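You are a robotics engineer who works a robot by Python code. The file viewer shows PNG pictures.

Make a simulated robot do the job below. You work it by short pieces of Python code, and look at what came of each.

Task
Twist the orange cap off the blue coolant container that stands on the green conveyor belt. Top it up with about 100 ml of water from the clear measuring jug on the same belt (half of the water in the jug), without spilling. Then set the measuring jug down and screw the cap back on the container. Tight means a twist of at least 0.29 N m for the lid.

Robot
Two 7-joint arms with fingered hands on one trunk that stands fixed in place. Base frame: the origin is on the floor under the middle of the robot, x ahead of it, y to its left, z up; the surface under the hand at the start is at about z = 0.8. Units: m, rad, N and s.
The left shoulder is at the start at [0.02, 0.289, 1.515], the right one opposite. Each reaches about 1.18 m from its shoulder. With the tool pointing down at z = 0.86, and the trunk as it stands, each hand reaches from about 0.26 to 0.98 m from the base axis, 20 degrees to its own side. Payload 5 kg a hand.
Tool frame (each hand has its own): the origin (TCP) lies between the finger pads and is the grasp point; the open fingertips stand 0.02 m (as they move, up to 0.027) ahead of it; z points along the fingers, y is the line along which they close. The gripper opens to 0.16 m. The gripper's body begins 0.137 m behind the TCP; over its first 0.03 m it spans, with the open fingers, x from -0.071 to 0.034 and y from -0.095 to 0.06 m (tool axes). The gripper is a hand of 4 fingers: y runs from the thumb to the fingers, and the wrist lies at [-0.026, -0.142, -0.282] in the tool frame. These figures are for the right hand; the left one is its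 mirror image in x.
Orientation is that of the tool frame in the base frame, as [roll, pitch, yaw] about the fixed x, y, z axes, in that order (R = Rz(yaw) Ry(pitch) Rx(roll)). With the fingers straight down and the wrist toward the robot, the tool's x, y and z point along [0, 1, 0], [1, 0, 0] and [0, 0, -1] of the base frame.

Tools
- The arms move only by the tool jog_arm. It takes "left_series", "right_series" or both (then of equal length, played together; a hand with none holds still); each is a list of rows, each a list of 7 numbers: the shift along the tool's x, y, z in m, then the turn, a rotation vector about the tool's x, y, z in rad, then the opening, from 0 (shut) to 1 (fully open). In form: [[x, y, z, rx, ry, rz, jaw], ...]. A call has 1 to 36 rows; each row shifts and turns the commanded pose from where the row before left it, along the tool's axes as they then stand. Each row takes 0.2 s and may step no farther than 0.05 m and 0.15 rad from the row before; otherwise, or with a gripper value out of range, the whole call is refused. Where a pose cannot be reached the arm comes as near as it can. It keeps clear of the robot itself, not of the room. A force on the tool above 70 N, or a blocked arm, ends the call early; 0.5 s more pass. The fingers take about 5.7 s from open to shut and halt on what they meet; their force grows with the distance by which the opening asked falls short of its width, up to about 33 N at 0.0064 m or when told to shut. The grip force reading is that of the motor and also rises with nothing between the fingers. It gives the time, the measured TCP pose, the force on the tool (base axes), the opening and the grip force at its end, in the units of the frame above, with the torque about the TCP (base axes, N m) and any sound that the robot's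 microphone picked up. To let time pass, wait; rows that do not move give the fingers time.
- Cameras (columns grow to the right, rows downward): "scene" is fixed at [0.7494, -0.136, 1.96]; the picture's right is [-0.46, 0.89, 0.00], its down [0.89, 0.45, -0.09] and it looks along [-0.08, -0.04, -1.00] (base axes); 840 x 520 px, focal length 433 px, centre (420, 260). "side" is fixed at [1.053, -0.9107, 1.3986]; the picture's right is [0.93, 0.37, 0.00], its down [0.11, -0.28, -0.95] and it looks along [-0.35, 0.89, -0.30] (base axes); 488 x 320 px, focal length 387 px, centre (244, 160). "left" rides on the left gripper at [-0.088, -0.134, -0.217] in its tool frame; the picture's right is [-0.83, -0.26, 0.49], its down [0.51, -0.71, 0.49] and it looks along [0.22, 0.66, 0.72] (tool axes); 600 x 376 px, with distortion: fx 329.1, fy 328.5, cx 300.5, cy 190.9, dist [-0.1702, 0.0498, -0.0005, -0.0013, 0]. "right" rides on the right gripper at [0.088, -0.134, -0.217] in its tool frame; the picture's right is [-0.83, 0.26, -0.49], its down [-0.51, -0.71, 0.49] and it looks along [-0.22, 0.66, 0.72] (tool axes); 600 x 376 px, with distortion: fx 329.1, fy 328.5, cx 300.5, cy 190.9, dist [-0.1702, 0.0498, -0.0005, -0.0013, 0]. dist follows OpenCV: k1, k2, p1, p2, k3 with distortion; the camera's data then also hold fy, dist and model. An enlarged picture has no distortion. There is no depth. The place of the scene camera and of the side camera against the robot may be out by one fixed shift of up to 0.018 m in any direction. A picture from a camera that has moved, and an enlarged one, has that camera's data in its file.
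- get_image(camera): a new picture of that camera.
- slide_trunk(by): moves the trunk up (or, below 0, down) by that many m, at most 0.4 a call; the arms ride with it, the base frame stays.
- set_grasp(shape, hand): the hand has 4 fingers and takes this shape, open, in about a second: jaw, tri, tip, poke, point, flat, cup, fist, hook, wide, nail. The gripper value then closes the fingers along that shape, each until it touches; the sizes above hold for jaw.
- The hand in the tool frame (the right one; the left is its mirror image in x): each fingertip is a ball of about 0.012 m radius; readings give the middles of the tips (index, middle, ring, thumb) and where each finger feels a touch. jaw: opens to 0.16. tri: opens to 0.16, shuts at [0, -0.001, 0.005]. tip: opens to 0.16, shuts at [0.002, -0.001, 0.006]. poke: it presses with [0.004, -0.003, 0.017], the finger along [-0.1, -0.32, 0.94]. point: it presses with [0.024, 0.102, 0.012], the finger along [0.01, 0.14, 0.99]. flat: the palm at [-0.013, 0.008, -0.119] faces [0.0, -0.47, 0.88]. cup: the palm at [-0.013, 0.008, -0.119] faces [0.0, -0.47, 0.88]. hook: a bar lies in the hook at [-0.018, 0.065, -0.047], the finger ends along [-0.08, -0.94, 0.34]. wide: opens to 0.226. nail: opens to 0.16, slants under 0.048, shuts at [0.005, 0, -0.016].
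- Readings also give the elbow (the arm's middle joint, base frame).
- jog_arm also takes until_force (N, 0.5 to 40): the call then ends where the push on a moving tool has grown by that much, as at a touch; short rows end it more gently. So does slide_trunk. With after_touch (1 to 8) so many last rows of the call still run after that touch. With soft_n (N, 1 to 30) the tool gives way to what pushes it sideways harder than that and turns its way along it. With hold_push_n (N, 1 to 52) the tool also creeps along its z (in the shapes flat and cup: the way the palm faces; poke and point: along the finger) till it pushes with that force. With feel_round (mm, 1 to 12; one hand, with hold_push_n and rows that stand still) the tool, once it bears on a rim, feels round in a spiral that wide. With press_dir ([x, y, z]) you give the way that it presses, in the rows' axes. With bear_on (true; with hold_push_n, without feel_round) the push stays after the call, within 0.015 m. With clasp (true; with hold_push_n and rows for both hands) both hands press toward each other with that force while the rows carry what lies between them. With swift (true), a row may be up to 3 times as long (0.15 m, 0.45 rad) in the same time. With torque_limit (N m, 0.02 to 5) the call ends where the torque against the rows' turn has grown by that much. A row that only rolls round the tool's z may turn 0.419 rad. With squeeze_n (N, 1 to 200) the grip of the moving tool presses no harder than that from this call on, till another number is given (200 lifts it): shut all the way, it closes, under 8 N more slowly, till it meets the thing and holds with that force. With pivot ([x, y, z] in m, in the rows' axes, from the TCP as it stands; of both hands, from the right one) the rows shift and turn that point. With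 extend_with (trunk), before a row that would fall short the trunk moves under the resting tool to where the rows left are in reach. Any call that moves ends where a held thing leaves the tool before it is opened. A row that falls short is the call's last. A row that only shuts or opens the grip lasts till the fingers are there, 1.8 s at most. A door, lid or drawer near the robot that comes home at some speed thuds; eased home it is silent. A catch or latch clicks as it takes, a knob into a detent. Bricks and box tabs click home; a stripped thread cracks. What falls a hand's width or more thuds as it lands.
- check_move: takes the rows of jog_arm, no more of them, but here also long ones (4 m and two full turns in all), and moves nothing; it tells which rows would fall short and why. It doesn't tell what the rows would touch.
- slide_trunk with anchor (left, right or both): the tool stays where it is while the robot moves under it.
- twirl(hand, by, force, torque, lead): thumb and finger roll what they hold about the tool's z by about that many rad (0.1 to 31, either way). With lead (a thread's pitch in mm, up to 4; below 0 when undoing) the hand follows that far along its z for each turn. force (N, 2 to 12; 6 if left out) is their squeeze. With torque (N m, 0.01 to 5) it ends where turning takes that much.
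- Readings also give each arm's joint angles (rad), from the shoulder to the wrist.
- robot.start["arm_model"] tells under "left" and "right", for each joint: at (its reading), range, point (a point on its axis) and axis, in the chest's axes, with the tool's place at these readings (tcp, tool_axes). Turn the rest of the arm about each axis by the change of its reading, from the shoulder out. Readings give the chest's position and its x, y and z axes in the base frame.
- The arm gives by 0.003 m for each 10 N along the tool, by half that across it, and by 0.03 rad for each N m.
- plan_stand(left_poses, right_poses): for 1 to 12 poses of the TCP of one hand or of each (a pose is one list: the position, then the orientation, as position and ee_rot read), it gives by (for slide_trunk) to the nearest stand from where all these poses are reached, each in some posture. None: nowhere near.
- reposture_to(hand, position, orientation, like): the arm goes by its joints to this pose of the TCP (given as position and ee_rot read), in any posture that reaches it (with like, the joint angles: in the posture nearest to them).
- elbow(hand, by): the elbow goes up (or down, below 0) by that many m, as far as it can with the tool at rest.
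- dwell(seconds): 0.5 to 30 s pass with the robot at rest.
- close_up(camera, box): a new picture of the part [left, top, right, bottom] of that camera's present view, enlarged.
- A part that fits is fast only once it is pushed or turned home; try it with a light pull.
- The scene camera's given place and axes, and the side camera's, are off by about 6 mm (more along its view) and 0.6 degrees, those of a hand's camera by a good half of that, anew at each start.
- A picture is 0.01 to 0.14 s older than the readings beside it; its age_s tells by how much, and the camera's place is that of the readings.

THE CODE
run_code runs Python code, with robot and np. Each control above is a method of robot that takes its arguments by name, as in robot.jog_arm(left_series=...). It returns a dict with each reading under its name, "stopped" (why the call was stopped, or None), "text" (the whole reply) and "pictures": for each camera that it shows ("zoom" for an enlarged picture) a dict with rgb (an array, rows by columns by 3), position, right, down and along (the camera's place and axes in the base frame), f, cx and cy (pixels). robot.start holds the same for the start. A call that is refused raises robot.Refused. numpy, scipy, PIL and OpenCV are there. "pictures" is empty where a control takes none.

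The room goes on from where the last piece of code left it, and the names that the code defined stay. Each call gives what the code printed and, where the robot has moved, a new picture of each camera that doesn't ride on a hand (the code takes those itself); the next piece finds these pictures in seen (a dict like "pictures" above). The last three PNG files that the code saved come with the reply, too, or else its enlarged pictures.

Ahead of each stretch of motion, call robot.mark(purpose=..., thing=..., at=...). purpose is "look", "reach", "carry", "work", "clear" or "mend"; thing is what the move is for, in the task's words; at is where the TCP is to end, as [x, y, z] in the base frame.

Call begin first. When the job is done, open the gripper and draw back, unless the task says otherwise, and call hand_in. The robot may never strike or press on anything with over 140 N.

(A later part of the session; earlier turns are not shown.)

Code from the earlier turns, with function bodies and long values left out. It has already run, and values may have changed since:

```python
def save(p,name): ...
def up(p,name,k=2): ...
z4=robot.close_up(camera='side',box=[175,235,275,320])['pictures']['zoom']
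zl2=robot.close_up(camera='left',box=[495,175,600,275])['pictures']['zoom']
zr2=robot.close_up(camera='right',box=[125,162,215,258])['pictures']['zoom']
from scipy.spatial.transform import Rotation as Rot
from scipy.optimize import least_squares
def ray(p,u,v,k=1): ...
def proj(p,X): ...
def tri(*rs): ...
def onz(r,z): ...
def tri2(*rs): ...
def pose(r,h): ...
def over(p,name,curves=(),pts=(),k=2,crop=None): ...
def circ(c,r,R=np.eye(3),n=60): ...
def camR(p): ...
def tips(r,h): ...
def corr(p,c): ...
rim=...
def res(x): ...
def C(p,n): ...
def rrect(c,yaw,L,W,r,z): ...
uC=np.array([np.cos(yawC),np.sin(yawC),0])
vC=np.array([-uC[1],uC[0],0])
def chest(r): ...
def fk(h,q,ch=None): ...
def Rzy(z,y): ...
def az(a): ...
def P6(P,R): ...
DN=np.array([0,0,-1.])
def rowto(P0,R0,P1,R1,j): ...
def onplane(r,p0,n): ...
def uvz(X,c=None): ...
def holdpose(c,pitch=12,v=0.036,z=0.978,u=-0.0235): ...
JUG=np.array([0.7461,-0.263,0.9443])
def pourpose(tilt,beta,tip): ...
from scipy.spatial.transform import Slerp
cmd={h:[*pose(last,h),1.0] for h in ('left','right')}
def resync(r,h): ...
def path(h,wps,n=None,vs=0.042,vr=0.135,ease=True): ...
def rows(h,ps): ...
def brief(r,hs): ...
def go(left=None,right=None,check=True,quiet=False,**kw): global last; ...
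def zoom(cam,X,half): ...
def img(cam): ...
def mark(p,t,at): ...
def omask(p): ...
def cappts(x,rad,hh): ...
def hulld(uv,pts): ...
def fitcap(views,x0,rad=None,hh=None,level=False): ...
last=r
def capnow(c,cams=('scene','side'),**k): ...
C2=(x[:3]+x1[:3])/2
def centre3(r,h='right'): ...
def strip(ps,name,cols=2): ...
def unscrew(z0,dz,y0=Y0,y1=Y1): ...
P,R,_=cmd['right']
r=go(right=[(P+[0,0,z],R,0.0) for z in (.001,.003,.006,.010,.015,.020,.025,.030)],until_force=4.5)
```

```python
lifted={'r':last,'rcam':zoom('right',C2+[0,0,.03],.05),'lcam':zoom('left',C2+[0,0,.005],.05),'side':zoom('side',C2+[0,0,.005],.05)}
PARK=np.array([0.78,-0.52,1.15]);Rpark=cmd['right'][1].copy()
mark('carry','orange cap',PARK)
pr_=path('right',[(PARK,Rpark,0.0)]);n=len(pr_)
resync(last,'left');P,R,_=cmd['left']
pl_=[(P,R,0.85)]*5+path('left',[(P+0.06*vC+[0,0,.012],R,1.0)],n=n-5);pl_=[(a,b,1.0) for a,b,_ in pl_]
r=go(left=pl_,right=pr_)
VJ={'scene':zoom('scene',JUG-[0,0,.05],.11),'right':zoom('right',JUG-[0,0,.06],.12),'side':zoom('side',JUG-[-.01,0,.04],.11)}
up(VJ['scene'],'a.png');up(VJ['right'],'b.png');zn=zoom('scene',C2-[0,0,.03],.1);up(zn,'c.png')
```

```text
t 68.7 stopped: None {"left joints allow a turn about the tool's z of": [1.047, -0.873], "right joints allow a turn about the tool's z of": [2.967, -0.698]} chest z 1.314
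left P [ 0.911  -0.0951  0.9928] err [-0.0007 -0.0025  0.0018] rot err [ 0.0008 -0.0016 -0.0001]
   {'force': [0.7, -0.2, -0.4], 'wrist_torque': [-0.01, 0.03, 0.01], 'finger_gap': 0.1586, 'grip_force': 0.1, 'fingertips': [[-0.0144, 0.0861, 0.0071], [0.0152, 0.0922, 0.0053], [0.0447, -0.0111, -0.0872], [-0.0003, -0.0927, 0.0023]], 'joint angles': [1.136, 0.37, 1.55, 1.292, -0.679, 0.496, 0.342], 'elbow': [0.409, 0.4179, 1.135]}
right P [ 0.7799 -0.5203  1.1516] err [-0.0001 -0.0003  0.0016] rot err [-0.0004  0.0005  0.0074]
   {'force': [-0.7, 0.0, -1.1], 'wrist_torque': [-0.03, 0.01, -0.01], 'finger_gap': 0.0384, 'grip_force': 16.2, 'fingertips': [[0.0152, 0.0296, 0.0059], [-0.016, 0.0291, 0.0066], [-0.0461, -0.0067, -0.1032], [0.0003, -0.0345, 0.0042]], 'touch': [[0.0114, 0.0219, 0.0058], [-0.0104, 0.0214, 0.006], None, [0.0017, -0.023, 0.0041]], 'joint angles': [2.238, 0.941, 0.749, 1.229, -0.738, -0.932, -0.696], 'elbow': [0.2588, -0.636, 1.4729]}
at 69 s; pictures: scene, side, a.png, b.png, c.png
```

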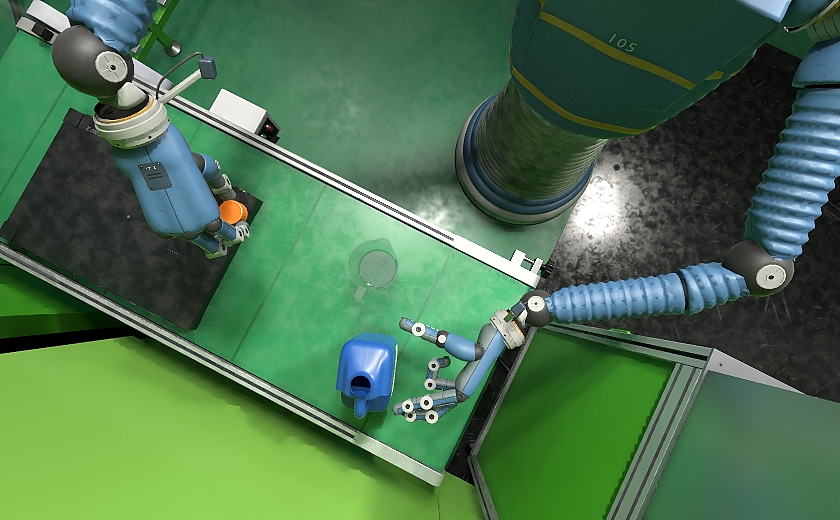

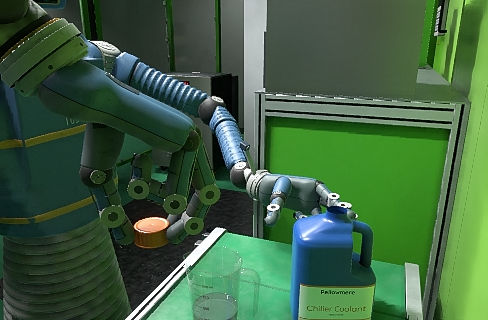

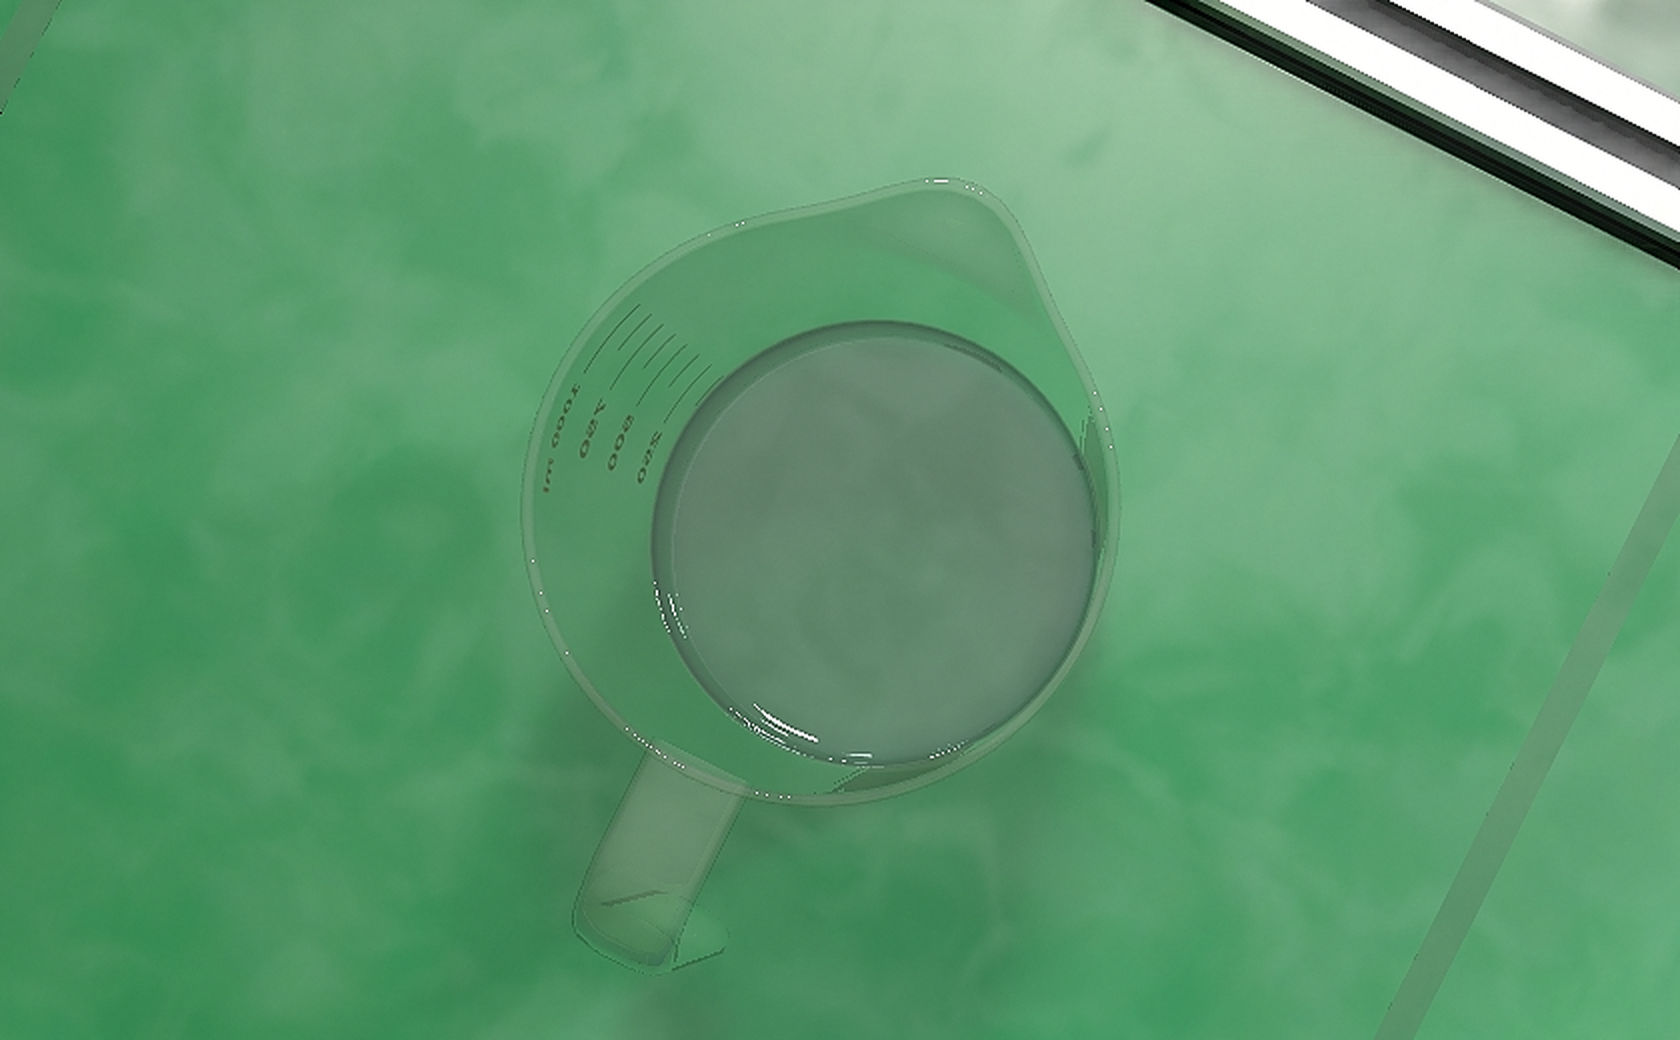

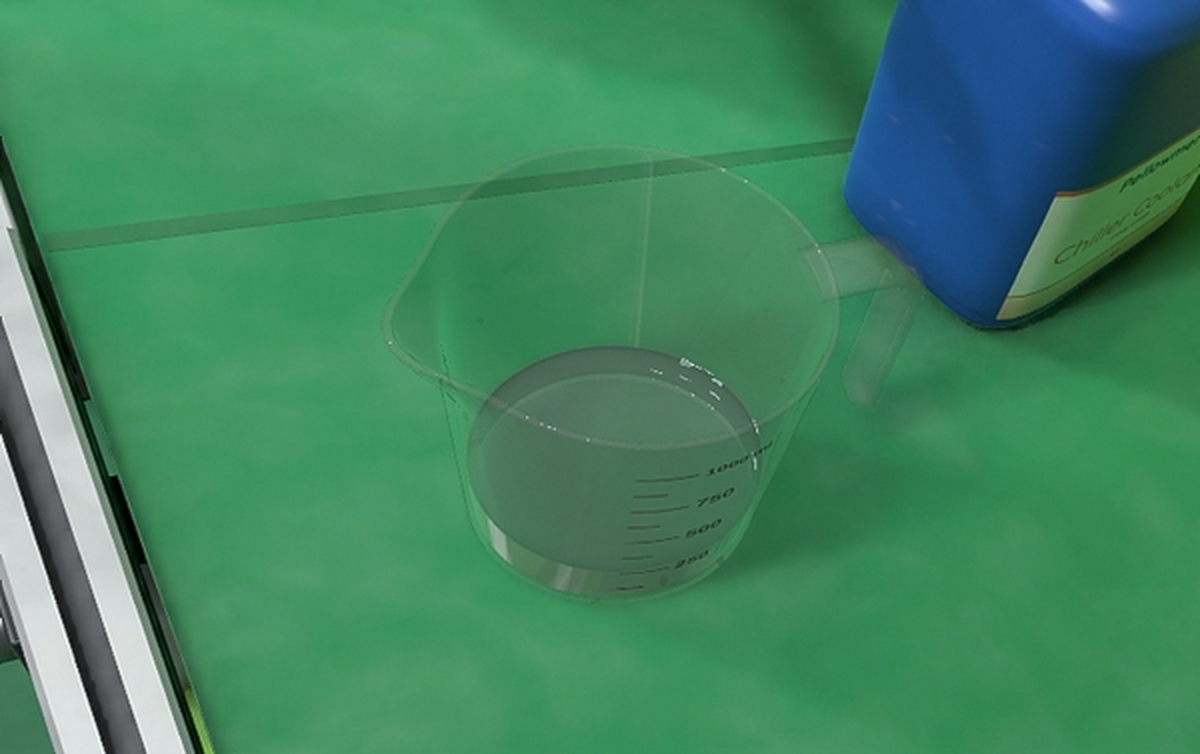

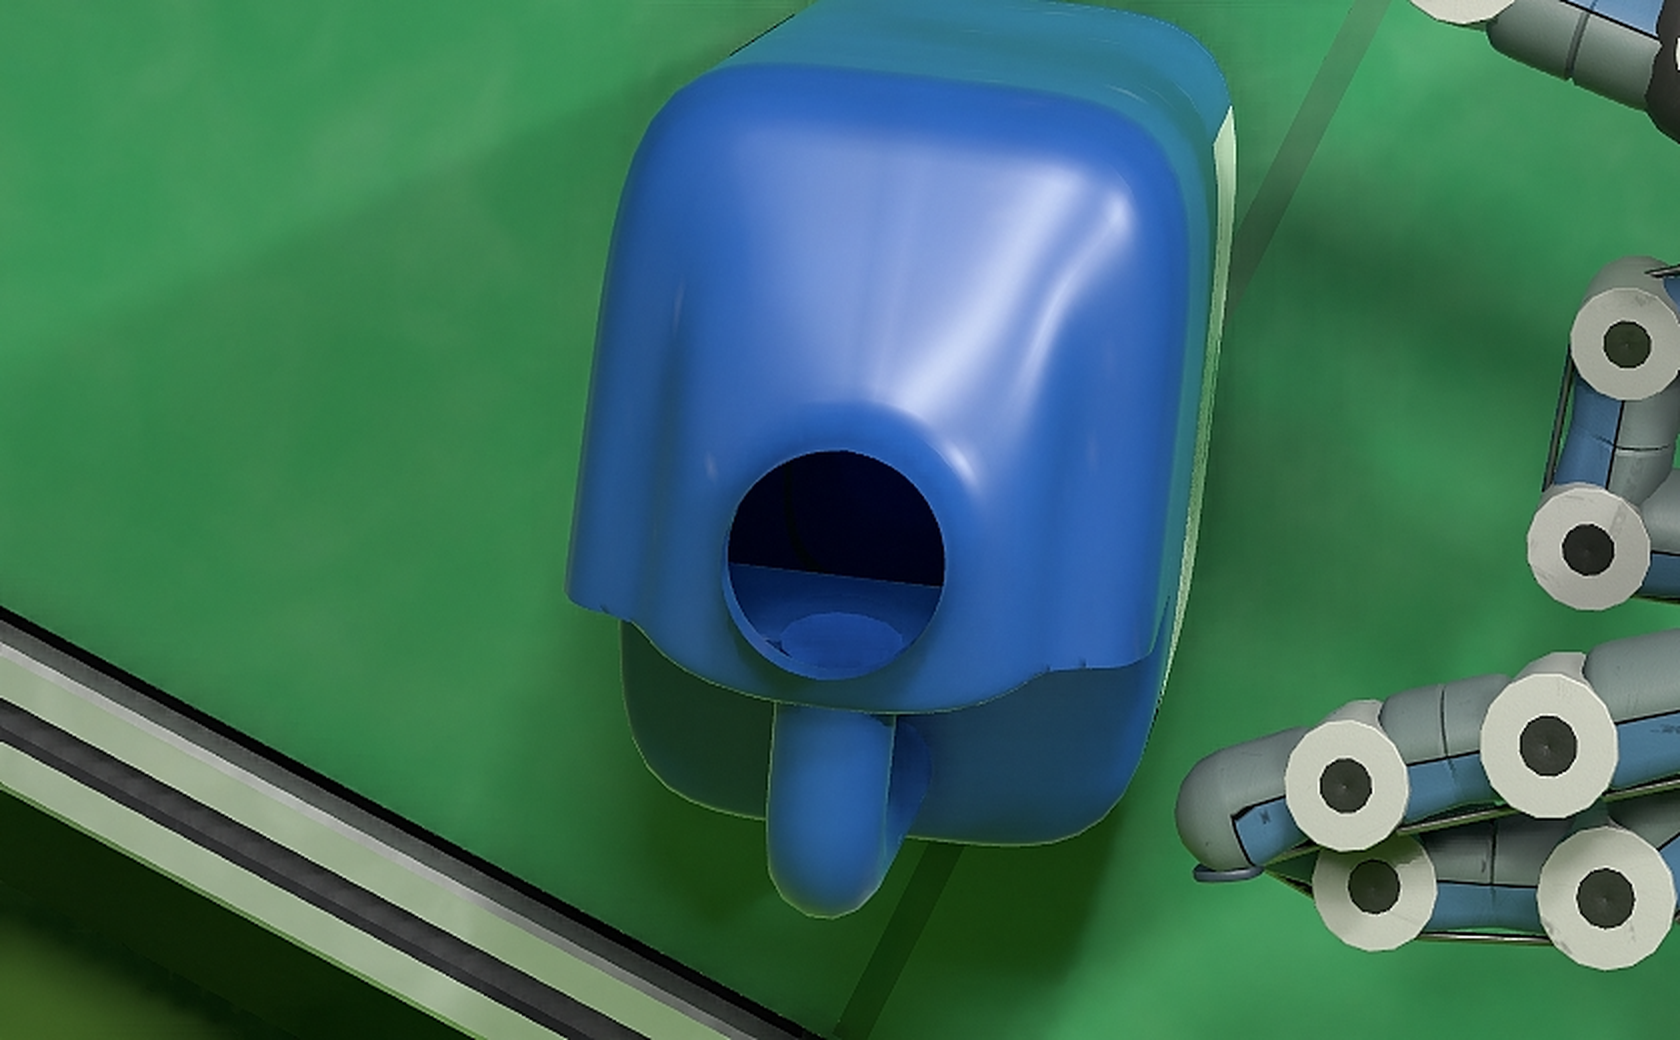

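```python
def fitcirc(obs,x0,fixc=None,fixz=None):
    rs=[ray(C(p,n),u,v,k) for n,p,k,uv in obs for u,v in uv]
    def f(x):
        c=x[:2] if fixc is None else fixc;z=x[2] if fixz is None else fixz
        return [(np.linalg.norm(onz(r_,z)[:2]-c)-x[3])/.0005 for r_ in rs]+list(x-x0)
    s=least_squares(f,x0,loss='soft_l1');return s.x,round(float(np.std(s.fun)*.5),2)
x0=np.r_[JUG,.058]
rim2=[('scene',VJ['scene'],2,[(526,510),(533,561),(547,610),(567,653),(640,741),(770,796),(830,800),(940,772),(1060,672),(1112,540),(1110,445),(560,378),(630,288),(710,235)]),
('right',VJ['right'],2,[(610,148),(745,181),(820,250),(837,310),(800,392),(720,435),(640,446),(545,426),(520,164)])]
print('rim',fitcirc(rim+rim2,x0))
wat=[('scene',VJ['scene'],2,[(652,540),(690,420),(770,346),(875,320),(980,347),(1060,420),(1097,530),(860,766),(730,712),(668,630)]),
('right',VJ['right'],2,[(610,346),(520,368),(470,445),(490,515),(560,562),(620,570),(700,551),(762,465),(725,385)]),
('left',zl2,2,[(590,317),(700,338),(800,405),(846,500),(800,600),(640,642),(500,607),(420,530),(470,350)]),
('right',zr2,2,[(540,332),(640,355),(705,415),(732,490),(640,632),(540,657),(420,617),(356,520),(420,370)]),
('side',z4,2,[(420,433),(520,457),(584,530),(550,603),(480,632),(290,620),(243,560),(290,465)])]
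print('water',fitcirc(wat,np.r_[JUG[:2],.83,.05]))
flo=[('right',VJ['right'],2,[(610,596),(560,588),(680,585),(610,375),(520,402),(715,412)]),
('left',zl2,2,[(600,354),(700,372),(790,440),(824,520),(640,668),(540,648),(740,648),(460,385)]),
('right',zr2,2,[(530,371),(640,400),(712,505),(530,686),(440,662),(375,600),(430,398)]),
('side',z4,2,[(420,483),(520,508),(572,565),(300,510)])]
print('floor',fitcirc(flo,np.r_[JUG[:2],.81,.05]))
bas=[('right',VJ['right'],2,[(610,603),(550,594),(690,588)]),('left',zl2,2,[(640,679),(540,660),(750,654),(440,590)]),('right',zr2,2,[(530,697),(440,673),(362,600),(620,678)])]
print('base',fitcirc(bas,np.r_[JUG[:2],.80,.052]))
neck=[('scene',zn,2,[(728,562),(760,483),(837,450),(912,482),(945,565),(912,646),(833,679),(758,643)]),
('side',lifted['side'],2,[(362,438),(400,402),(470,393),(560,404),(633,455),(600,493),(520,502),(430,488)]),
('left',lifted['lcam'],2,[(373,345),(538,588),(425,470),(480,450)])]
NK,e=fitcirc(neck,np.r_[C2[:2],1.057,.021]);print('neck',NK,e)
q=C(VJ['scene'],'scene')
for uv in [(976,186),(972,194),(800,211),(880,192),(1020,238),(1055,310),(1090,380),(615,962),(700,769)]:
    X=onz(ray(q,*uv,2),.9443)-JUG;print(uv,np.hypot(*X[:2]).round(4),np.degrees(np.arctan2(X[1],X[0])).round(1))
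up(VJ['side'],'a.png')
```

```text
rim (array([ 0.7457, -0.263 ,  0.9443,  0.0589]), 0.63)
water (array([ 0.7457, -0.263 ,  0.8317,  0.0496]), 0.99)
floor (array([ 0.7447, -0.2637,  0.8114,  0.0489]), 1.27)
base (array([ 0.747 , -0.2634,  0.8024,  0.0508]), 0.56)
neck [ 0.9758 -0.1579  1.0548  0.0209] 2.48
(976, 186) 0.0726 -178.4
(972, 194) 0.0708 -178.4
(800, 211) 0.0607 -149.0
(880, 192) 0.0655 -163.4
(1020, 238) 0.0681 170.9
(1055, 310) 0.0621 157.6
(1090, 380) 0.0603 142.8
(615, 962) 0.0984 3.0
(700, 769) 0.0567 2.6
at 69 s; pictures: a.png
```

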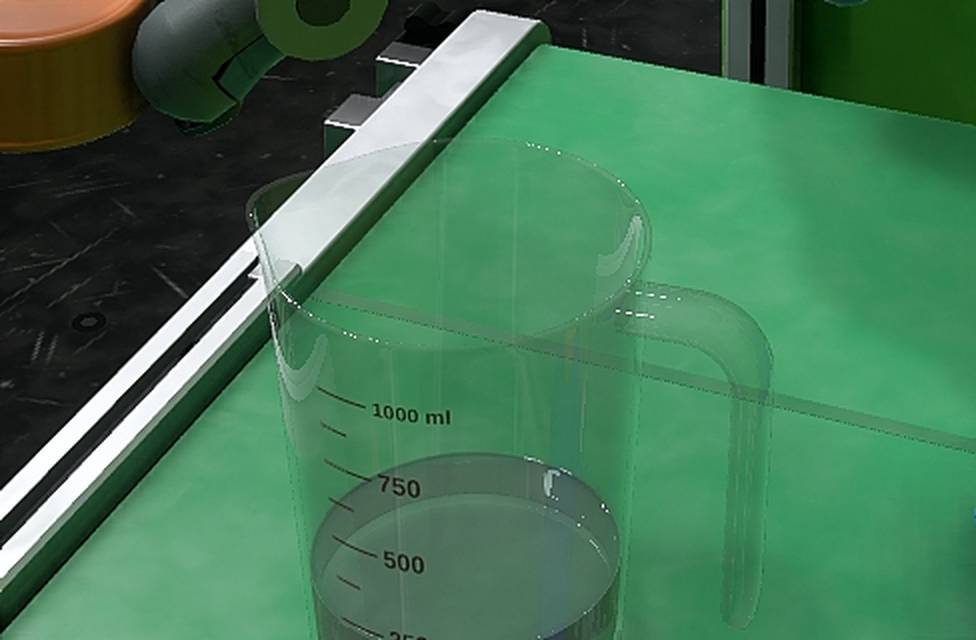

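```python
JUG=np.array([0.7457,-0.263,0.9443]);RJ0=Rot.from_euler('z',2,degrees=True).as_matrix()   # jug frame: origin rim centre, spout at -x
HS=[(0,-.093,.003,.014),(0,-.087,-.028,.019),(0,-.072,-.075,.022),(0,-.05,-.12,.025),(.026,-.09,-.21,.055),(.026,-.142,-.282,.055),(-.088,-.134,-.217,.03)]
for x_ in (-.011,.019,.048): HS+=[(x_,.092,.005,.014),(x_*1.1,.09,-.025,.02),(x_*1.2,.092,-.06,.022),(x_*1.3,.05,-.12,.022),(x_*1.2,0,-.145,.028),(x_*1.2,-.05,-.175,.028)]
HS=np.array(HS)
def dcont(X):
    q=np.c_[(X-C2)@uC,(X-C2)@vC,X[:,2]]
    d1=np.linalg.norm(np.maximum(np.c_[abs(q[:,0])-.085,abs(q[:,1])-.059,q[:,2]-1.02],0),axis=1)
    d2=np.linalg.norm(np.maximum(np.c_[abs(q[:,0])-.06,abs(q[:,1])-.035,q[:,2]-1.04],0),axis=1)
    d3=np.linalg.norm(np.maximum(np.c_[np.hypot(q[:,0],q[:,1])-.023,q[:,2]-1.057],0),axis=1)
    return np.minimum(np.minimum(d1,d2),d3)
def djug(X):
    d1=np.linalg.norm(np.maximum(np.c_[np.linalg.norm((X-JUG)[:,:2],axis=1)-.06,X[:,2]-.945],0),axis=1)
    d2=np.linalg.norm(np.maximum(np.c_[abs(X[:,0]-.758)-.088,abs(X[:,1]+.262)-.013,X[:,2]-.945],0),axis=1)
    return np.minimum(d1,d2)
def clear(ps): return np.array([[ (f(P+HS[:,:3]@R.T)-HS[:,3]).min() for f in (dcont,djug)] for P,R,_ in ps]).T
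t=np.radians(6);yh=az(-73);Rj=Rzy(DN*np.cos(t)+yh*np.sin(t),yh)
Pj=JUG-[0,0,.05]-0.006*Rj[:,2]-0.009*Rj[:,0]
Pa=Pj+[0,0,.085];P,R,_=cmd['left']
Rm=Slerp([0,1],Rot.from_matrix([R,Rj]))(0.5).as_matrix()
psA=path('left',[(np.array([0.79,-0.165,1.01]),Rm,1.0),(Pa,Rj,1.0)]);print(len(psA));print(clear(psA))
print(robot.check_move(left_series=rows('left',psA+[(Pj,Rj,1.0)]))['text'])
# water left against tilt
g=np.mgrid[-.075:.06:.001,-.06:.06:.001,-.139:0:.001].reshape(3,-1).T+.0005
rad=.058+g[:,2]*(.0095/.139);ph=np.degrees(np.arctan2(g[:,1],-g[:,0]))
rho=np.hypot(g[:,0],g[:,1]);G0=g[rho<rad];G1=g[rho<rad+.0135*np.exp(-(ph/19)**2)*np.clip(1+g[:,2]/.035,0,1)**2]
def left_ml(tilt,G,lip):
    a=np.radians(tilt);up_=np.array([np.sin(a),0,np.cos(a)]);return (G@up_<np.array(lip)@up_).sum()/1000
print('200ml level',np.sort(G0[:,2])[200000]+.9443,'1000',np.sort(G0[:,2])[1000000]+.9443)
for a in range(58,84,2): print(a,left_ml(a,G1,[-.0715,0,0]),left_ml(a,G0,[-.058,0,0]))
```

```text
18
[[ 0.0053 -0.0003 -0.0081 -0.0096 -0.014  -0.014  -0.014  -0.0198 -0.014  -0.0075  0.0033  0.0195  0.0371  0.0552  0.0727  0.0904  0.1058  0.1133]
 [ 0.0863  0.0788  0.0714  0.0668  0.0644  0.0638  0.0641  0.0648  0.0653  0.065   0.0637  0.0596  0.0546  0.0511  0.0464  0.0387  0.0323  0.0292]]
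every row is in reach
left fingertips at the last pose, as now bent (base frame): [[0.747, -0.352, 0.902], [0.778, -0.349, 0.904], [0.774, -0.233, 0.986], [0.71, -0.177, 0.887]]
200ml level 0.8318 1000 0.9208000000000001
58 267.202 414.912
60 226.68 371.05
62 189.028 329.156
64 154.226 288.916
66 122.142 250.3
68 93.484 213.822
70 68.014 179.096
72 45.914 147.1
74 27.29 117.146
76 13.508 89.942
78 3.98 64.376
80 0.156 42.072
82 0.0 23.3
at 69 s; pictures: scene, side
```

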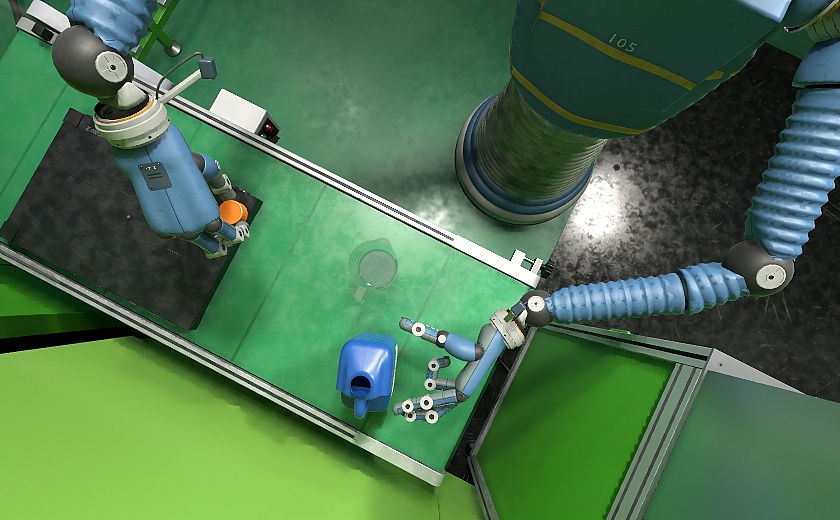

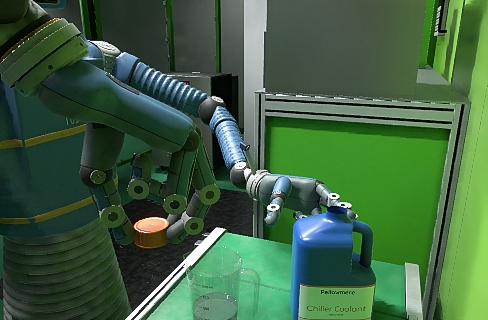

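```python
Rm=Slerp([0,1],Rot.from_matrix([R,Rj]))(0.42).as_matrix()
psA=path('left',[(np.array([0.775,-0.105,1.015]),Rm,1.0),(Pa,Rj,1.0)]);cl=clear(psA);print(cl)
assert cl[0,2:].min()>0.012
mark('reach','clear measuring jug',Pj)
r=go(left=psA)
r=robot.set_grasp(shape='jaw',hand='left');last=r;brief(r,['left'])
def jugcurves(Pw,Rw):
    a=np.linspace(-np.pi,np.pi,121);rr=.0589+.0135*np.exp(-(np.degrees(a)/19)**2)
    cs=[np.c_[-rr*np.cos(a),rr*np.sin(a),0*a],circ([0,0,-.142],.0508),np.array([[.057,0,-.011],[.08,0,-.013],[.094,0,-.03],[.095,0,-.111]])]
    return [Pw+c@Rw.T for c in cs]
for n,f in (('left','a.png'),('right','b.png')):
    z=zoom(n,JUG-[0,0,.03],.14);over(C(z,n),f,jugcurves(JUG,RJ0))
```

```text
[[ 0.0087  0.0103  0.012   0.0152  0.0185  0.0163  0.0129  0.0081  0.0039 -0.0045  0.004   0.0164  0.0326  0.0505  0.0695  0.088   0.1043  0.1133]
 [ 0.0873  0.0831  0.0824  0.0865  0.0939  0.1026  0.111   0.1178  0.1213  0.1078  0.0942  0.0801  0.0658  0.0539  0.0481  0.0438  0.0359  0.0292]]
Traceback (most recent call last):
  File "code34", line 3, in <module>
    assert cl[0,2:].min()>0.012
           ^^^^^^^^^^^^^^^^^^^^
AssertionError
at 69 s; pictures: none, as the robot has not moved
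```

```python
best=[]
for wx in (0.74,0.755,0.77):
  for wy in (-0.08,-0.11,-0.14):
    for wz in (1.0,1.03):
      for s in (0.4,0.5,0.6,0.7):
        w=np.array([wx,wy,wz]);ps=path('left',[(w,Slerp([0,1],Rot.from_matrix([R,Rj]))(s).as_matrix(),1.0),(Pa,Rj,1.0)]);cl=clear(ps)
        if cl[0,:3].min()>0.008 and cl[0,3:].min()>0.014 and cl[0,5:].min()>0.022 and cl[1].min()>.025: best.append((len(ps)*.01+np.linalg.norm(w-P)+np.linalg.norm(w-Pa),wx,wy,wz,s,ps))
best.sort(key=lambda b:b[0]);print(best[0][:5]);psA=best[0][5];print(clear(psA))
mark('reach','clear measuring jug',Pj)
r=go(left=psA)
r=robot.set_grasp(shape='jaw',hand='left');last=r;brief(r,['left'])
def jugcurves(Pw,Rw):
    a=np.linspace(-np.pi,np.pi,121);rr=.0589+.0135*np.exp(-(np.degrees(a)/19)**2)
    cs=[np.c_[-rr*np.cos(a),rr*np.sin(a),0*a],circ([0,0,-.142],.0508),np.array([[.057,0,-.011],[.08,0,-.013],[.094,0,-.03],[.095,0,-.111]])]
    return [Pw+c@Rw.T for c in cs]
for n,f in (('left','a.png'),('right','b.png')):
    z=zoom(n,JUG-[0,0,.03],.14);over(C(z,n),f,jugcurves(JUG,RJ0))
```

```text
(np.float64(0.5468987381302808), 0.74, -0.08, 1.03, 0.5)
[[0.0108 0.0168 0.0253 0.0344 0.0413 0.0449 0.0467 0.0483 0.0453 0.0369 0.0264 0.0251 0.0331 0.0474 0.0652 0.0861 0.103  0.1133]
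 [0.0885 0.0874 0.092  0.1022 0.1156 0.1299 0.1434 0.1488 0.1415 0.1319 0.118  0.102  0.0845 0.0706 0.0552 0.0471 0.0391 0.0292]]
t 73.0 stopped: None {"left joints allow a turn about the tool's z of": [0.524, -1.745]} chest z 1.3147
left P [ 0.7359 -0.2652  0.9863] err [-0.001  -0.0002  0.001 ] rot err [ 0.0035 -0.0042 -0.0037]
   {'force': [-0.7, 0.6, -0.8], 'wrist_torque': [0.0, -0.02, 0.01], 'finger_gap': 0.1585, 'grip_force': 0.0, 'fingertips': [[-0.0144, 0.0861, 0.0071], [0.0152, 0.0922, 0.0053], [0.0447, -0.0111, -0.0872], [-0.0003, -0.0927, 0.0023]], 'joint angles': [1.669, -0.035, 1.237, 1.045, -1.037, -0.611, -0.415], 'elbow': [0.4654, 0.2425, 1.3449]}
t 73.9 stopped: None {} chest z 1.3147
left P [ 0.7357 -0.2648  0.9844] err [-0.0012  0.0002 -0.0009] rot err [ 0.0042 -0.0029 -0.0027]
   {'force': [0.4, -1.0, -0.3], 'wrist_torque': [-0.02, 0.01, 0.0], 'finger_gap': 0.1567, 'grip_force': 0.0, 'fingertips': [[-0.0103, 0.091, 0.0045], [0.0188, 0.092, 0.0063], [0.0483, 0.0847, 0.0025], [-0.0003, -0.0927, 0.0023]], 'joint angles': [1.667, -0.035, 1.237, 1.047, -1.037, -0.606, -0.415], 'elbow': [0.4654, 0.2425, 1.3449]}
at 74 s; pictures: scene, side, a.png, b.png
```

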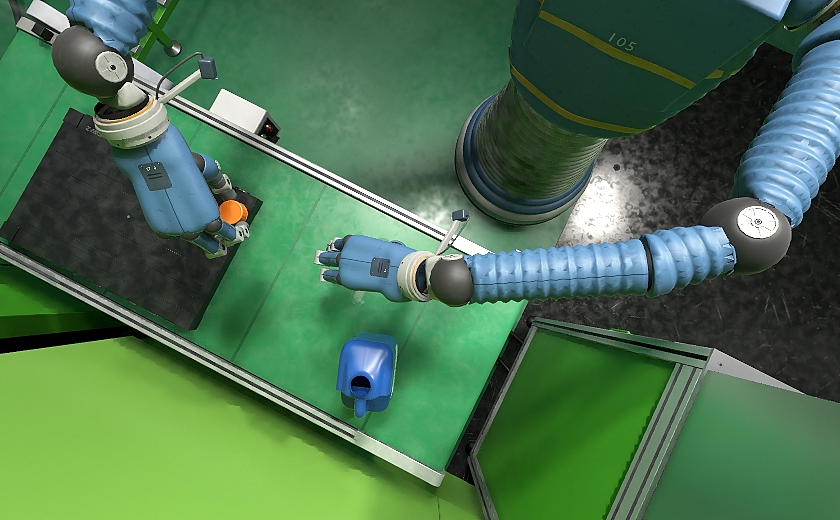

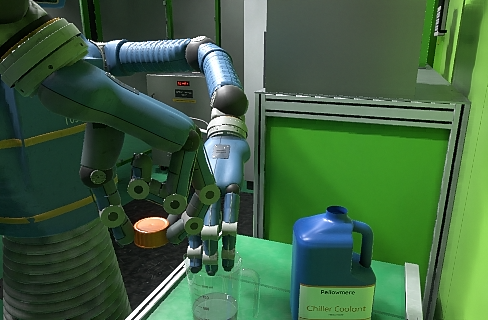

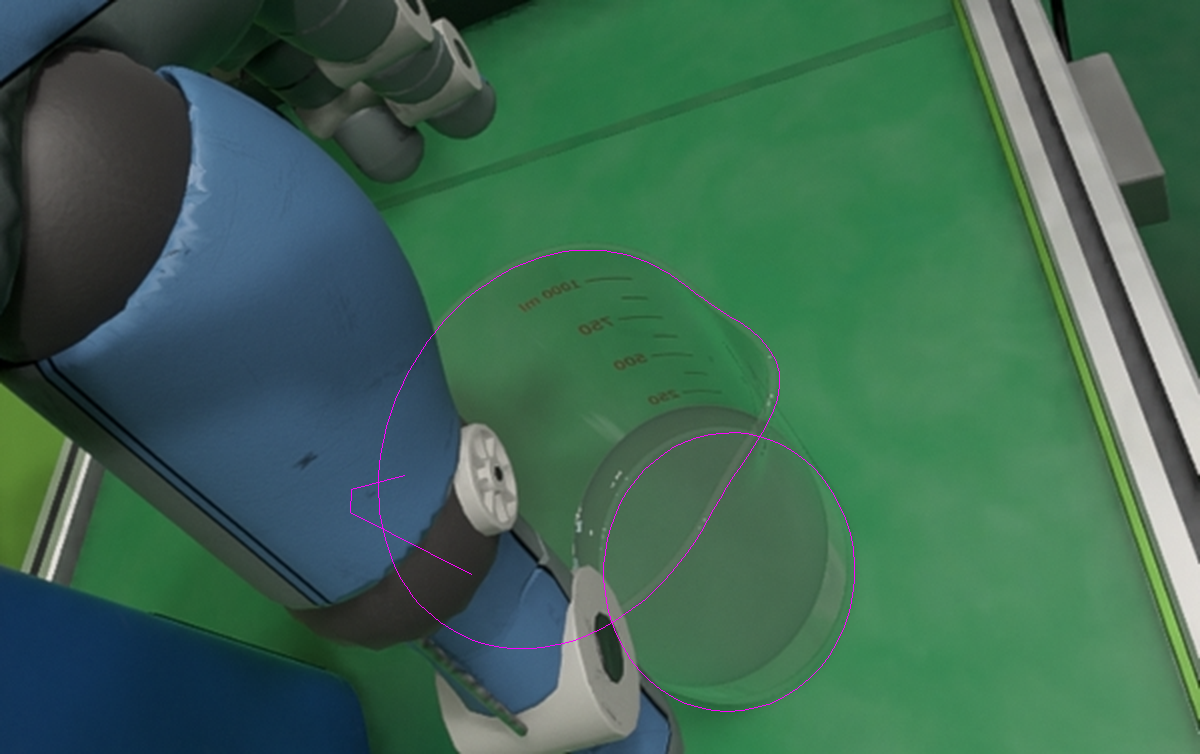

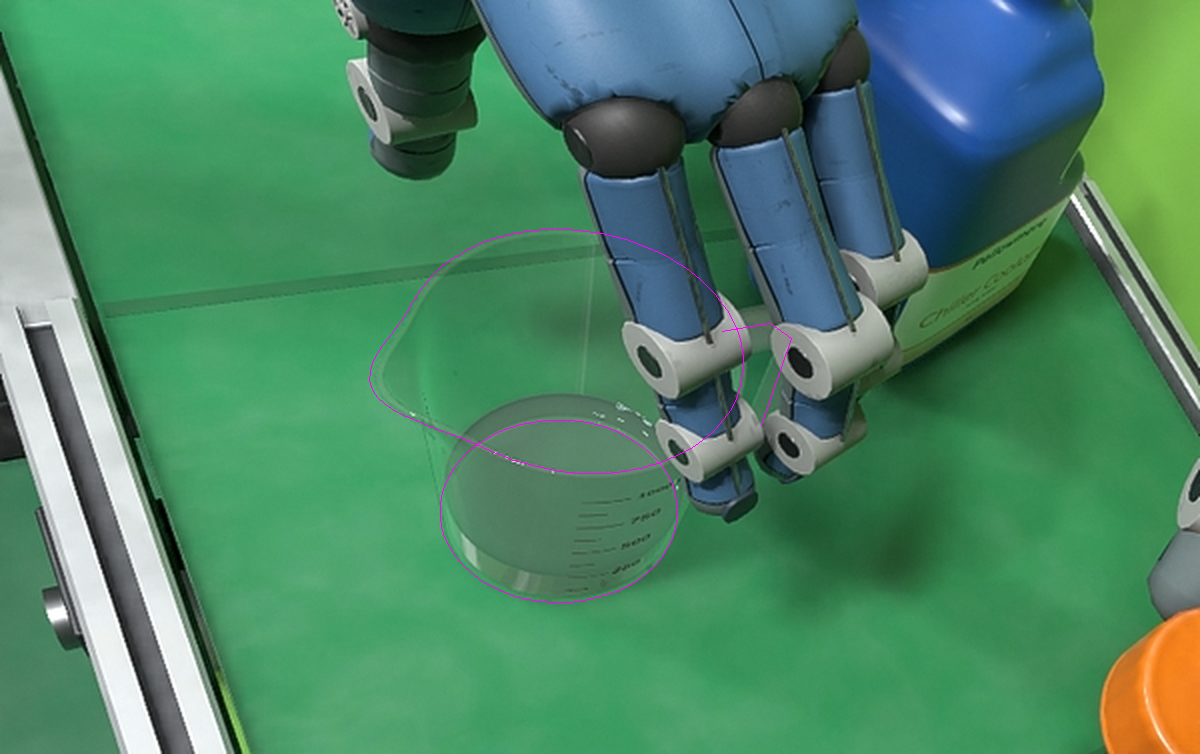

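```python
ps=path('left',[(Pj+[0,0,.03],Rj,1.0),(Pj,Rj,0.88)],n=7)+[(Pj,Rj,0.0)]*3
r=go(left=ps,squeeze_n=22)
print([np.r_[np.linalg.norm((t-JUG)[:2]),np.degrees(np.arctan2(*(t-JUG)[[1,0]])),t[2]] for t in tips(r,'left')])
G={}
for n,f in (('left','a.png'),('right','b.png'),('side','c.png')):
    z=zoom(n,JUG-[0,0,.05],.11);G[n]=z;over(C(z,n),f,jugcurves(JUG,RJ0))
G['r']=r
```

```text
t 77.0 stopped: None {"left joints allow a turn about the tool's z of": [0.349, -0.175]} chest z 1.3131
left P [ 0.7369 -0.2645  0.8998] err [-0.      0.0005 -0.0005] rot err [ 0.005  -0.0058 -0.0017]
   {'force': [0.6, 1.6, -0.2], 'mean force': [-0.29, 0.92, 0.7], 'wrist_torque': [0.01, 0.01, 0.05], 'finger_gap': 0.1221, 'grip_force': 22.2, 'fingertips': [[-0.0108, 0.0694, 0.0066], [0.0192, 0.0712, 0.006], [0.0478, 0.0718, 0.0003], [-0.0005, -0.0667, 0.006]], 'touch': [[-0.0092, 0.0625, -0.0399], None, None, [0.0006, -0.0543, 0.0076]], 'joint angles': [1.55, -0.061, 1.211, 0.983, -1.063, -0.548, -0.476], 'elbow': [0.462, 0.2273, 1.2935]}
[array([  0.0713, -89.0913,   0.9002]), array([  0.0711, -64.7367,   0.9012]), array([  0.0804, -44.1566,   0.9071]), array([  0.0675, 114.7919,   0.8871])]
at 77 s; pictures: scene, side, a.png, b.png, c.png
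```

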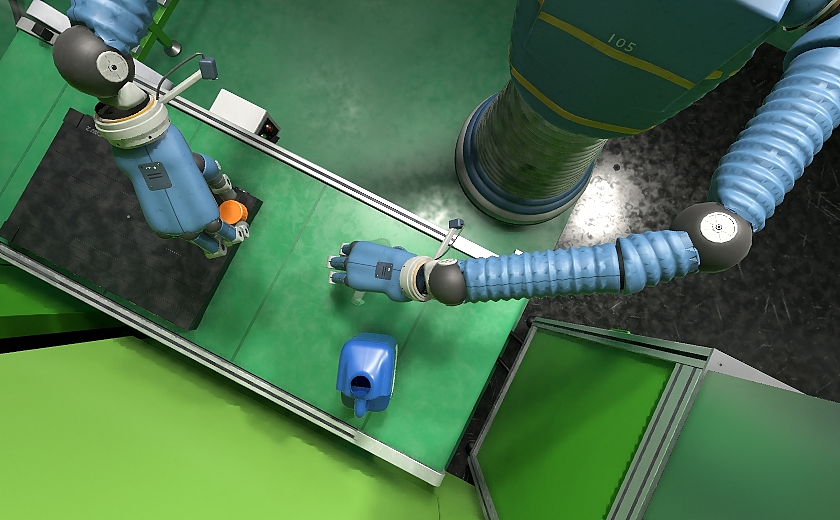

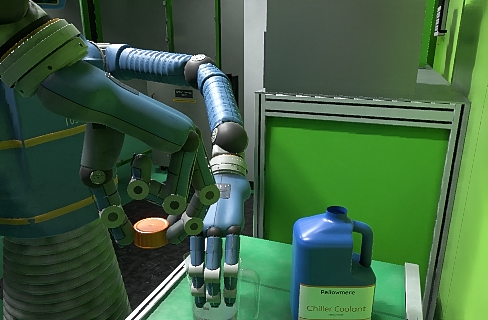

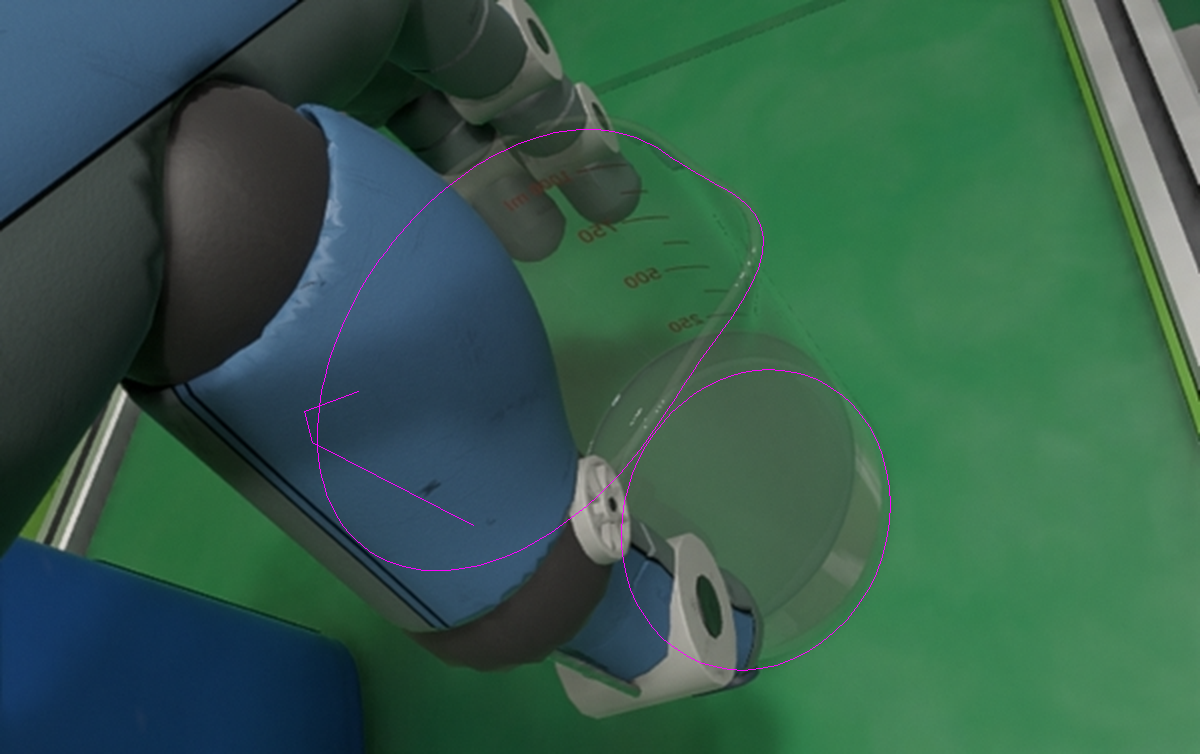

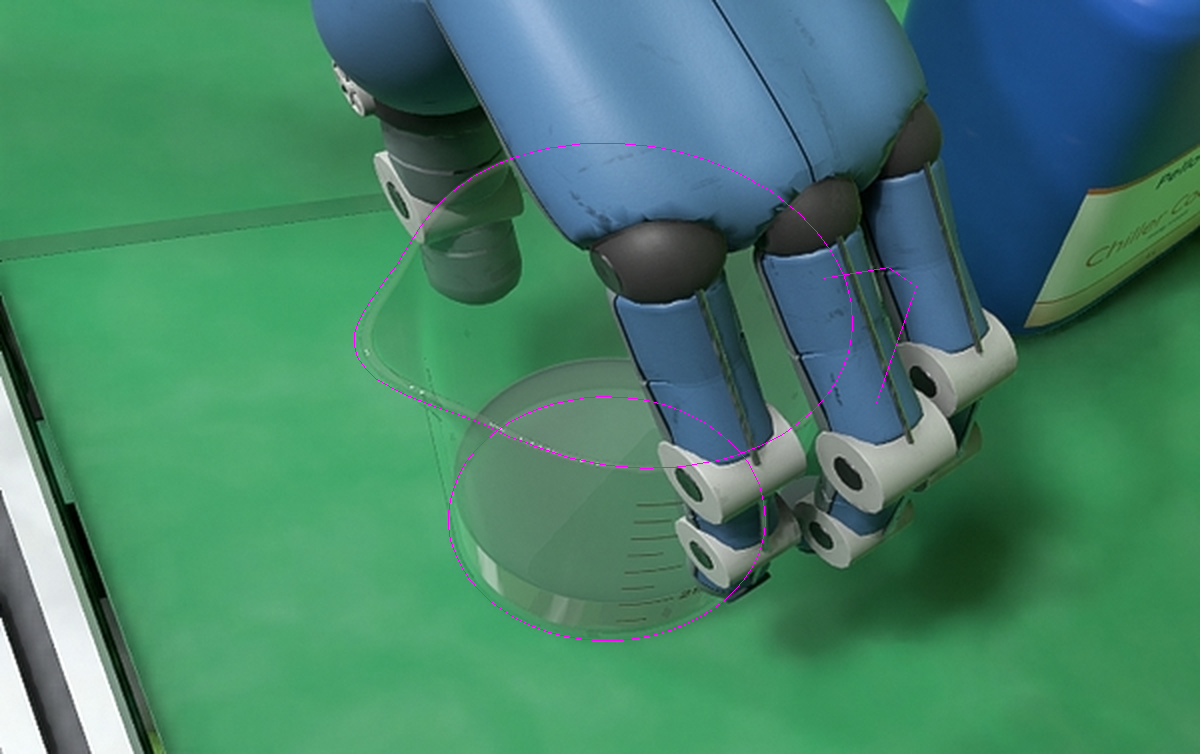

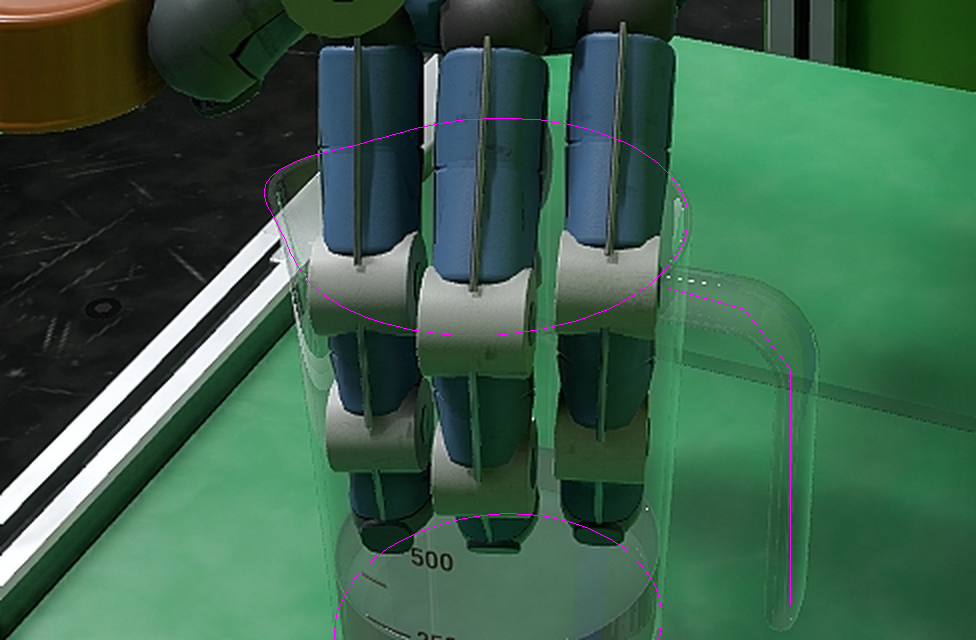

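```python
t=np.radians(4);Rj2=Rzy(DN*np.cos(t)+yh*np.sin(t),yh)
r=go(left=[(Pj+0.001*yh,Rj2,0.0)]*4,squeeze_n=30)
print([np.r_[np.linalg.norm((t-JUG)[:2]),np.degrees(np.arctan2(*(t-JUG)[[1,0]])),t[2]] for t in tips(r,'left')])
for n,f in (('left','a.png'),('right','b.png')):
    z=zoom(n,JUG-[0,0,.05],.11);over(C(z,n),f,jugcurves(JUG,RJ0))
```

```text
t 78.0 stopped: None {"left joints allow a turn about the tool's z of": [0.349, -0.175]} chest z 1.3131
left P [ 0.7364 -0.2668  0.8994] err [-0.0008 -0.0008 -0.0009] rot err [-0.0019 -0.0068 -0.0027]
   {'force': [0.1, -0.2, 0.3], 'mean force': [0.15, -0.31, -0.12], 'wrist_torque': [-0.02, -0.01, 0.01], 'finger_gap': 0.1068, 'grip_force': 29.8, 'fingertips': [[-0.0105, 0.0649, 0.0061], [0.0191, 0.0672, 0.0063], [0.0484, 0.0623, 0.0], [-0.0004, -0.0645, 0.005]], 'touch': [[-0.0092, 0.0562, 0.0051], [0.016, 0.0578, 0.0039], None, [0.0011, -0.0552, 0.0058]], 'joint angles': [1.557, -0.084, 1.206, 0.955, -1.059, -0.578, -0.471], 'elbow': [0.4647, 0.2185, 1.2928]}
[array([  0.0692, -90.3773,   0.898 ]), array([  0.069 , -65.5748,   0.8982]), array([  0.0738, -41.8416,   0.9043]), array([  0.0639, 116.1667,   0.8897])]
at 78 s; pictures: scene, side, a.png, b.png
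```

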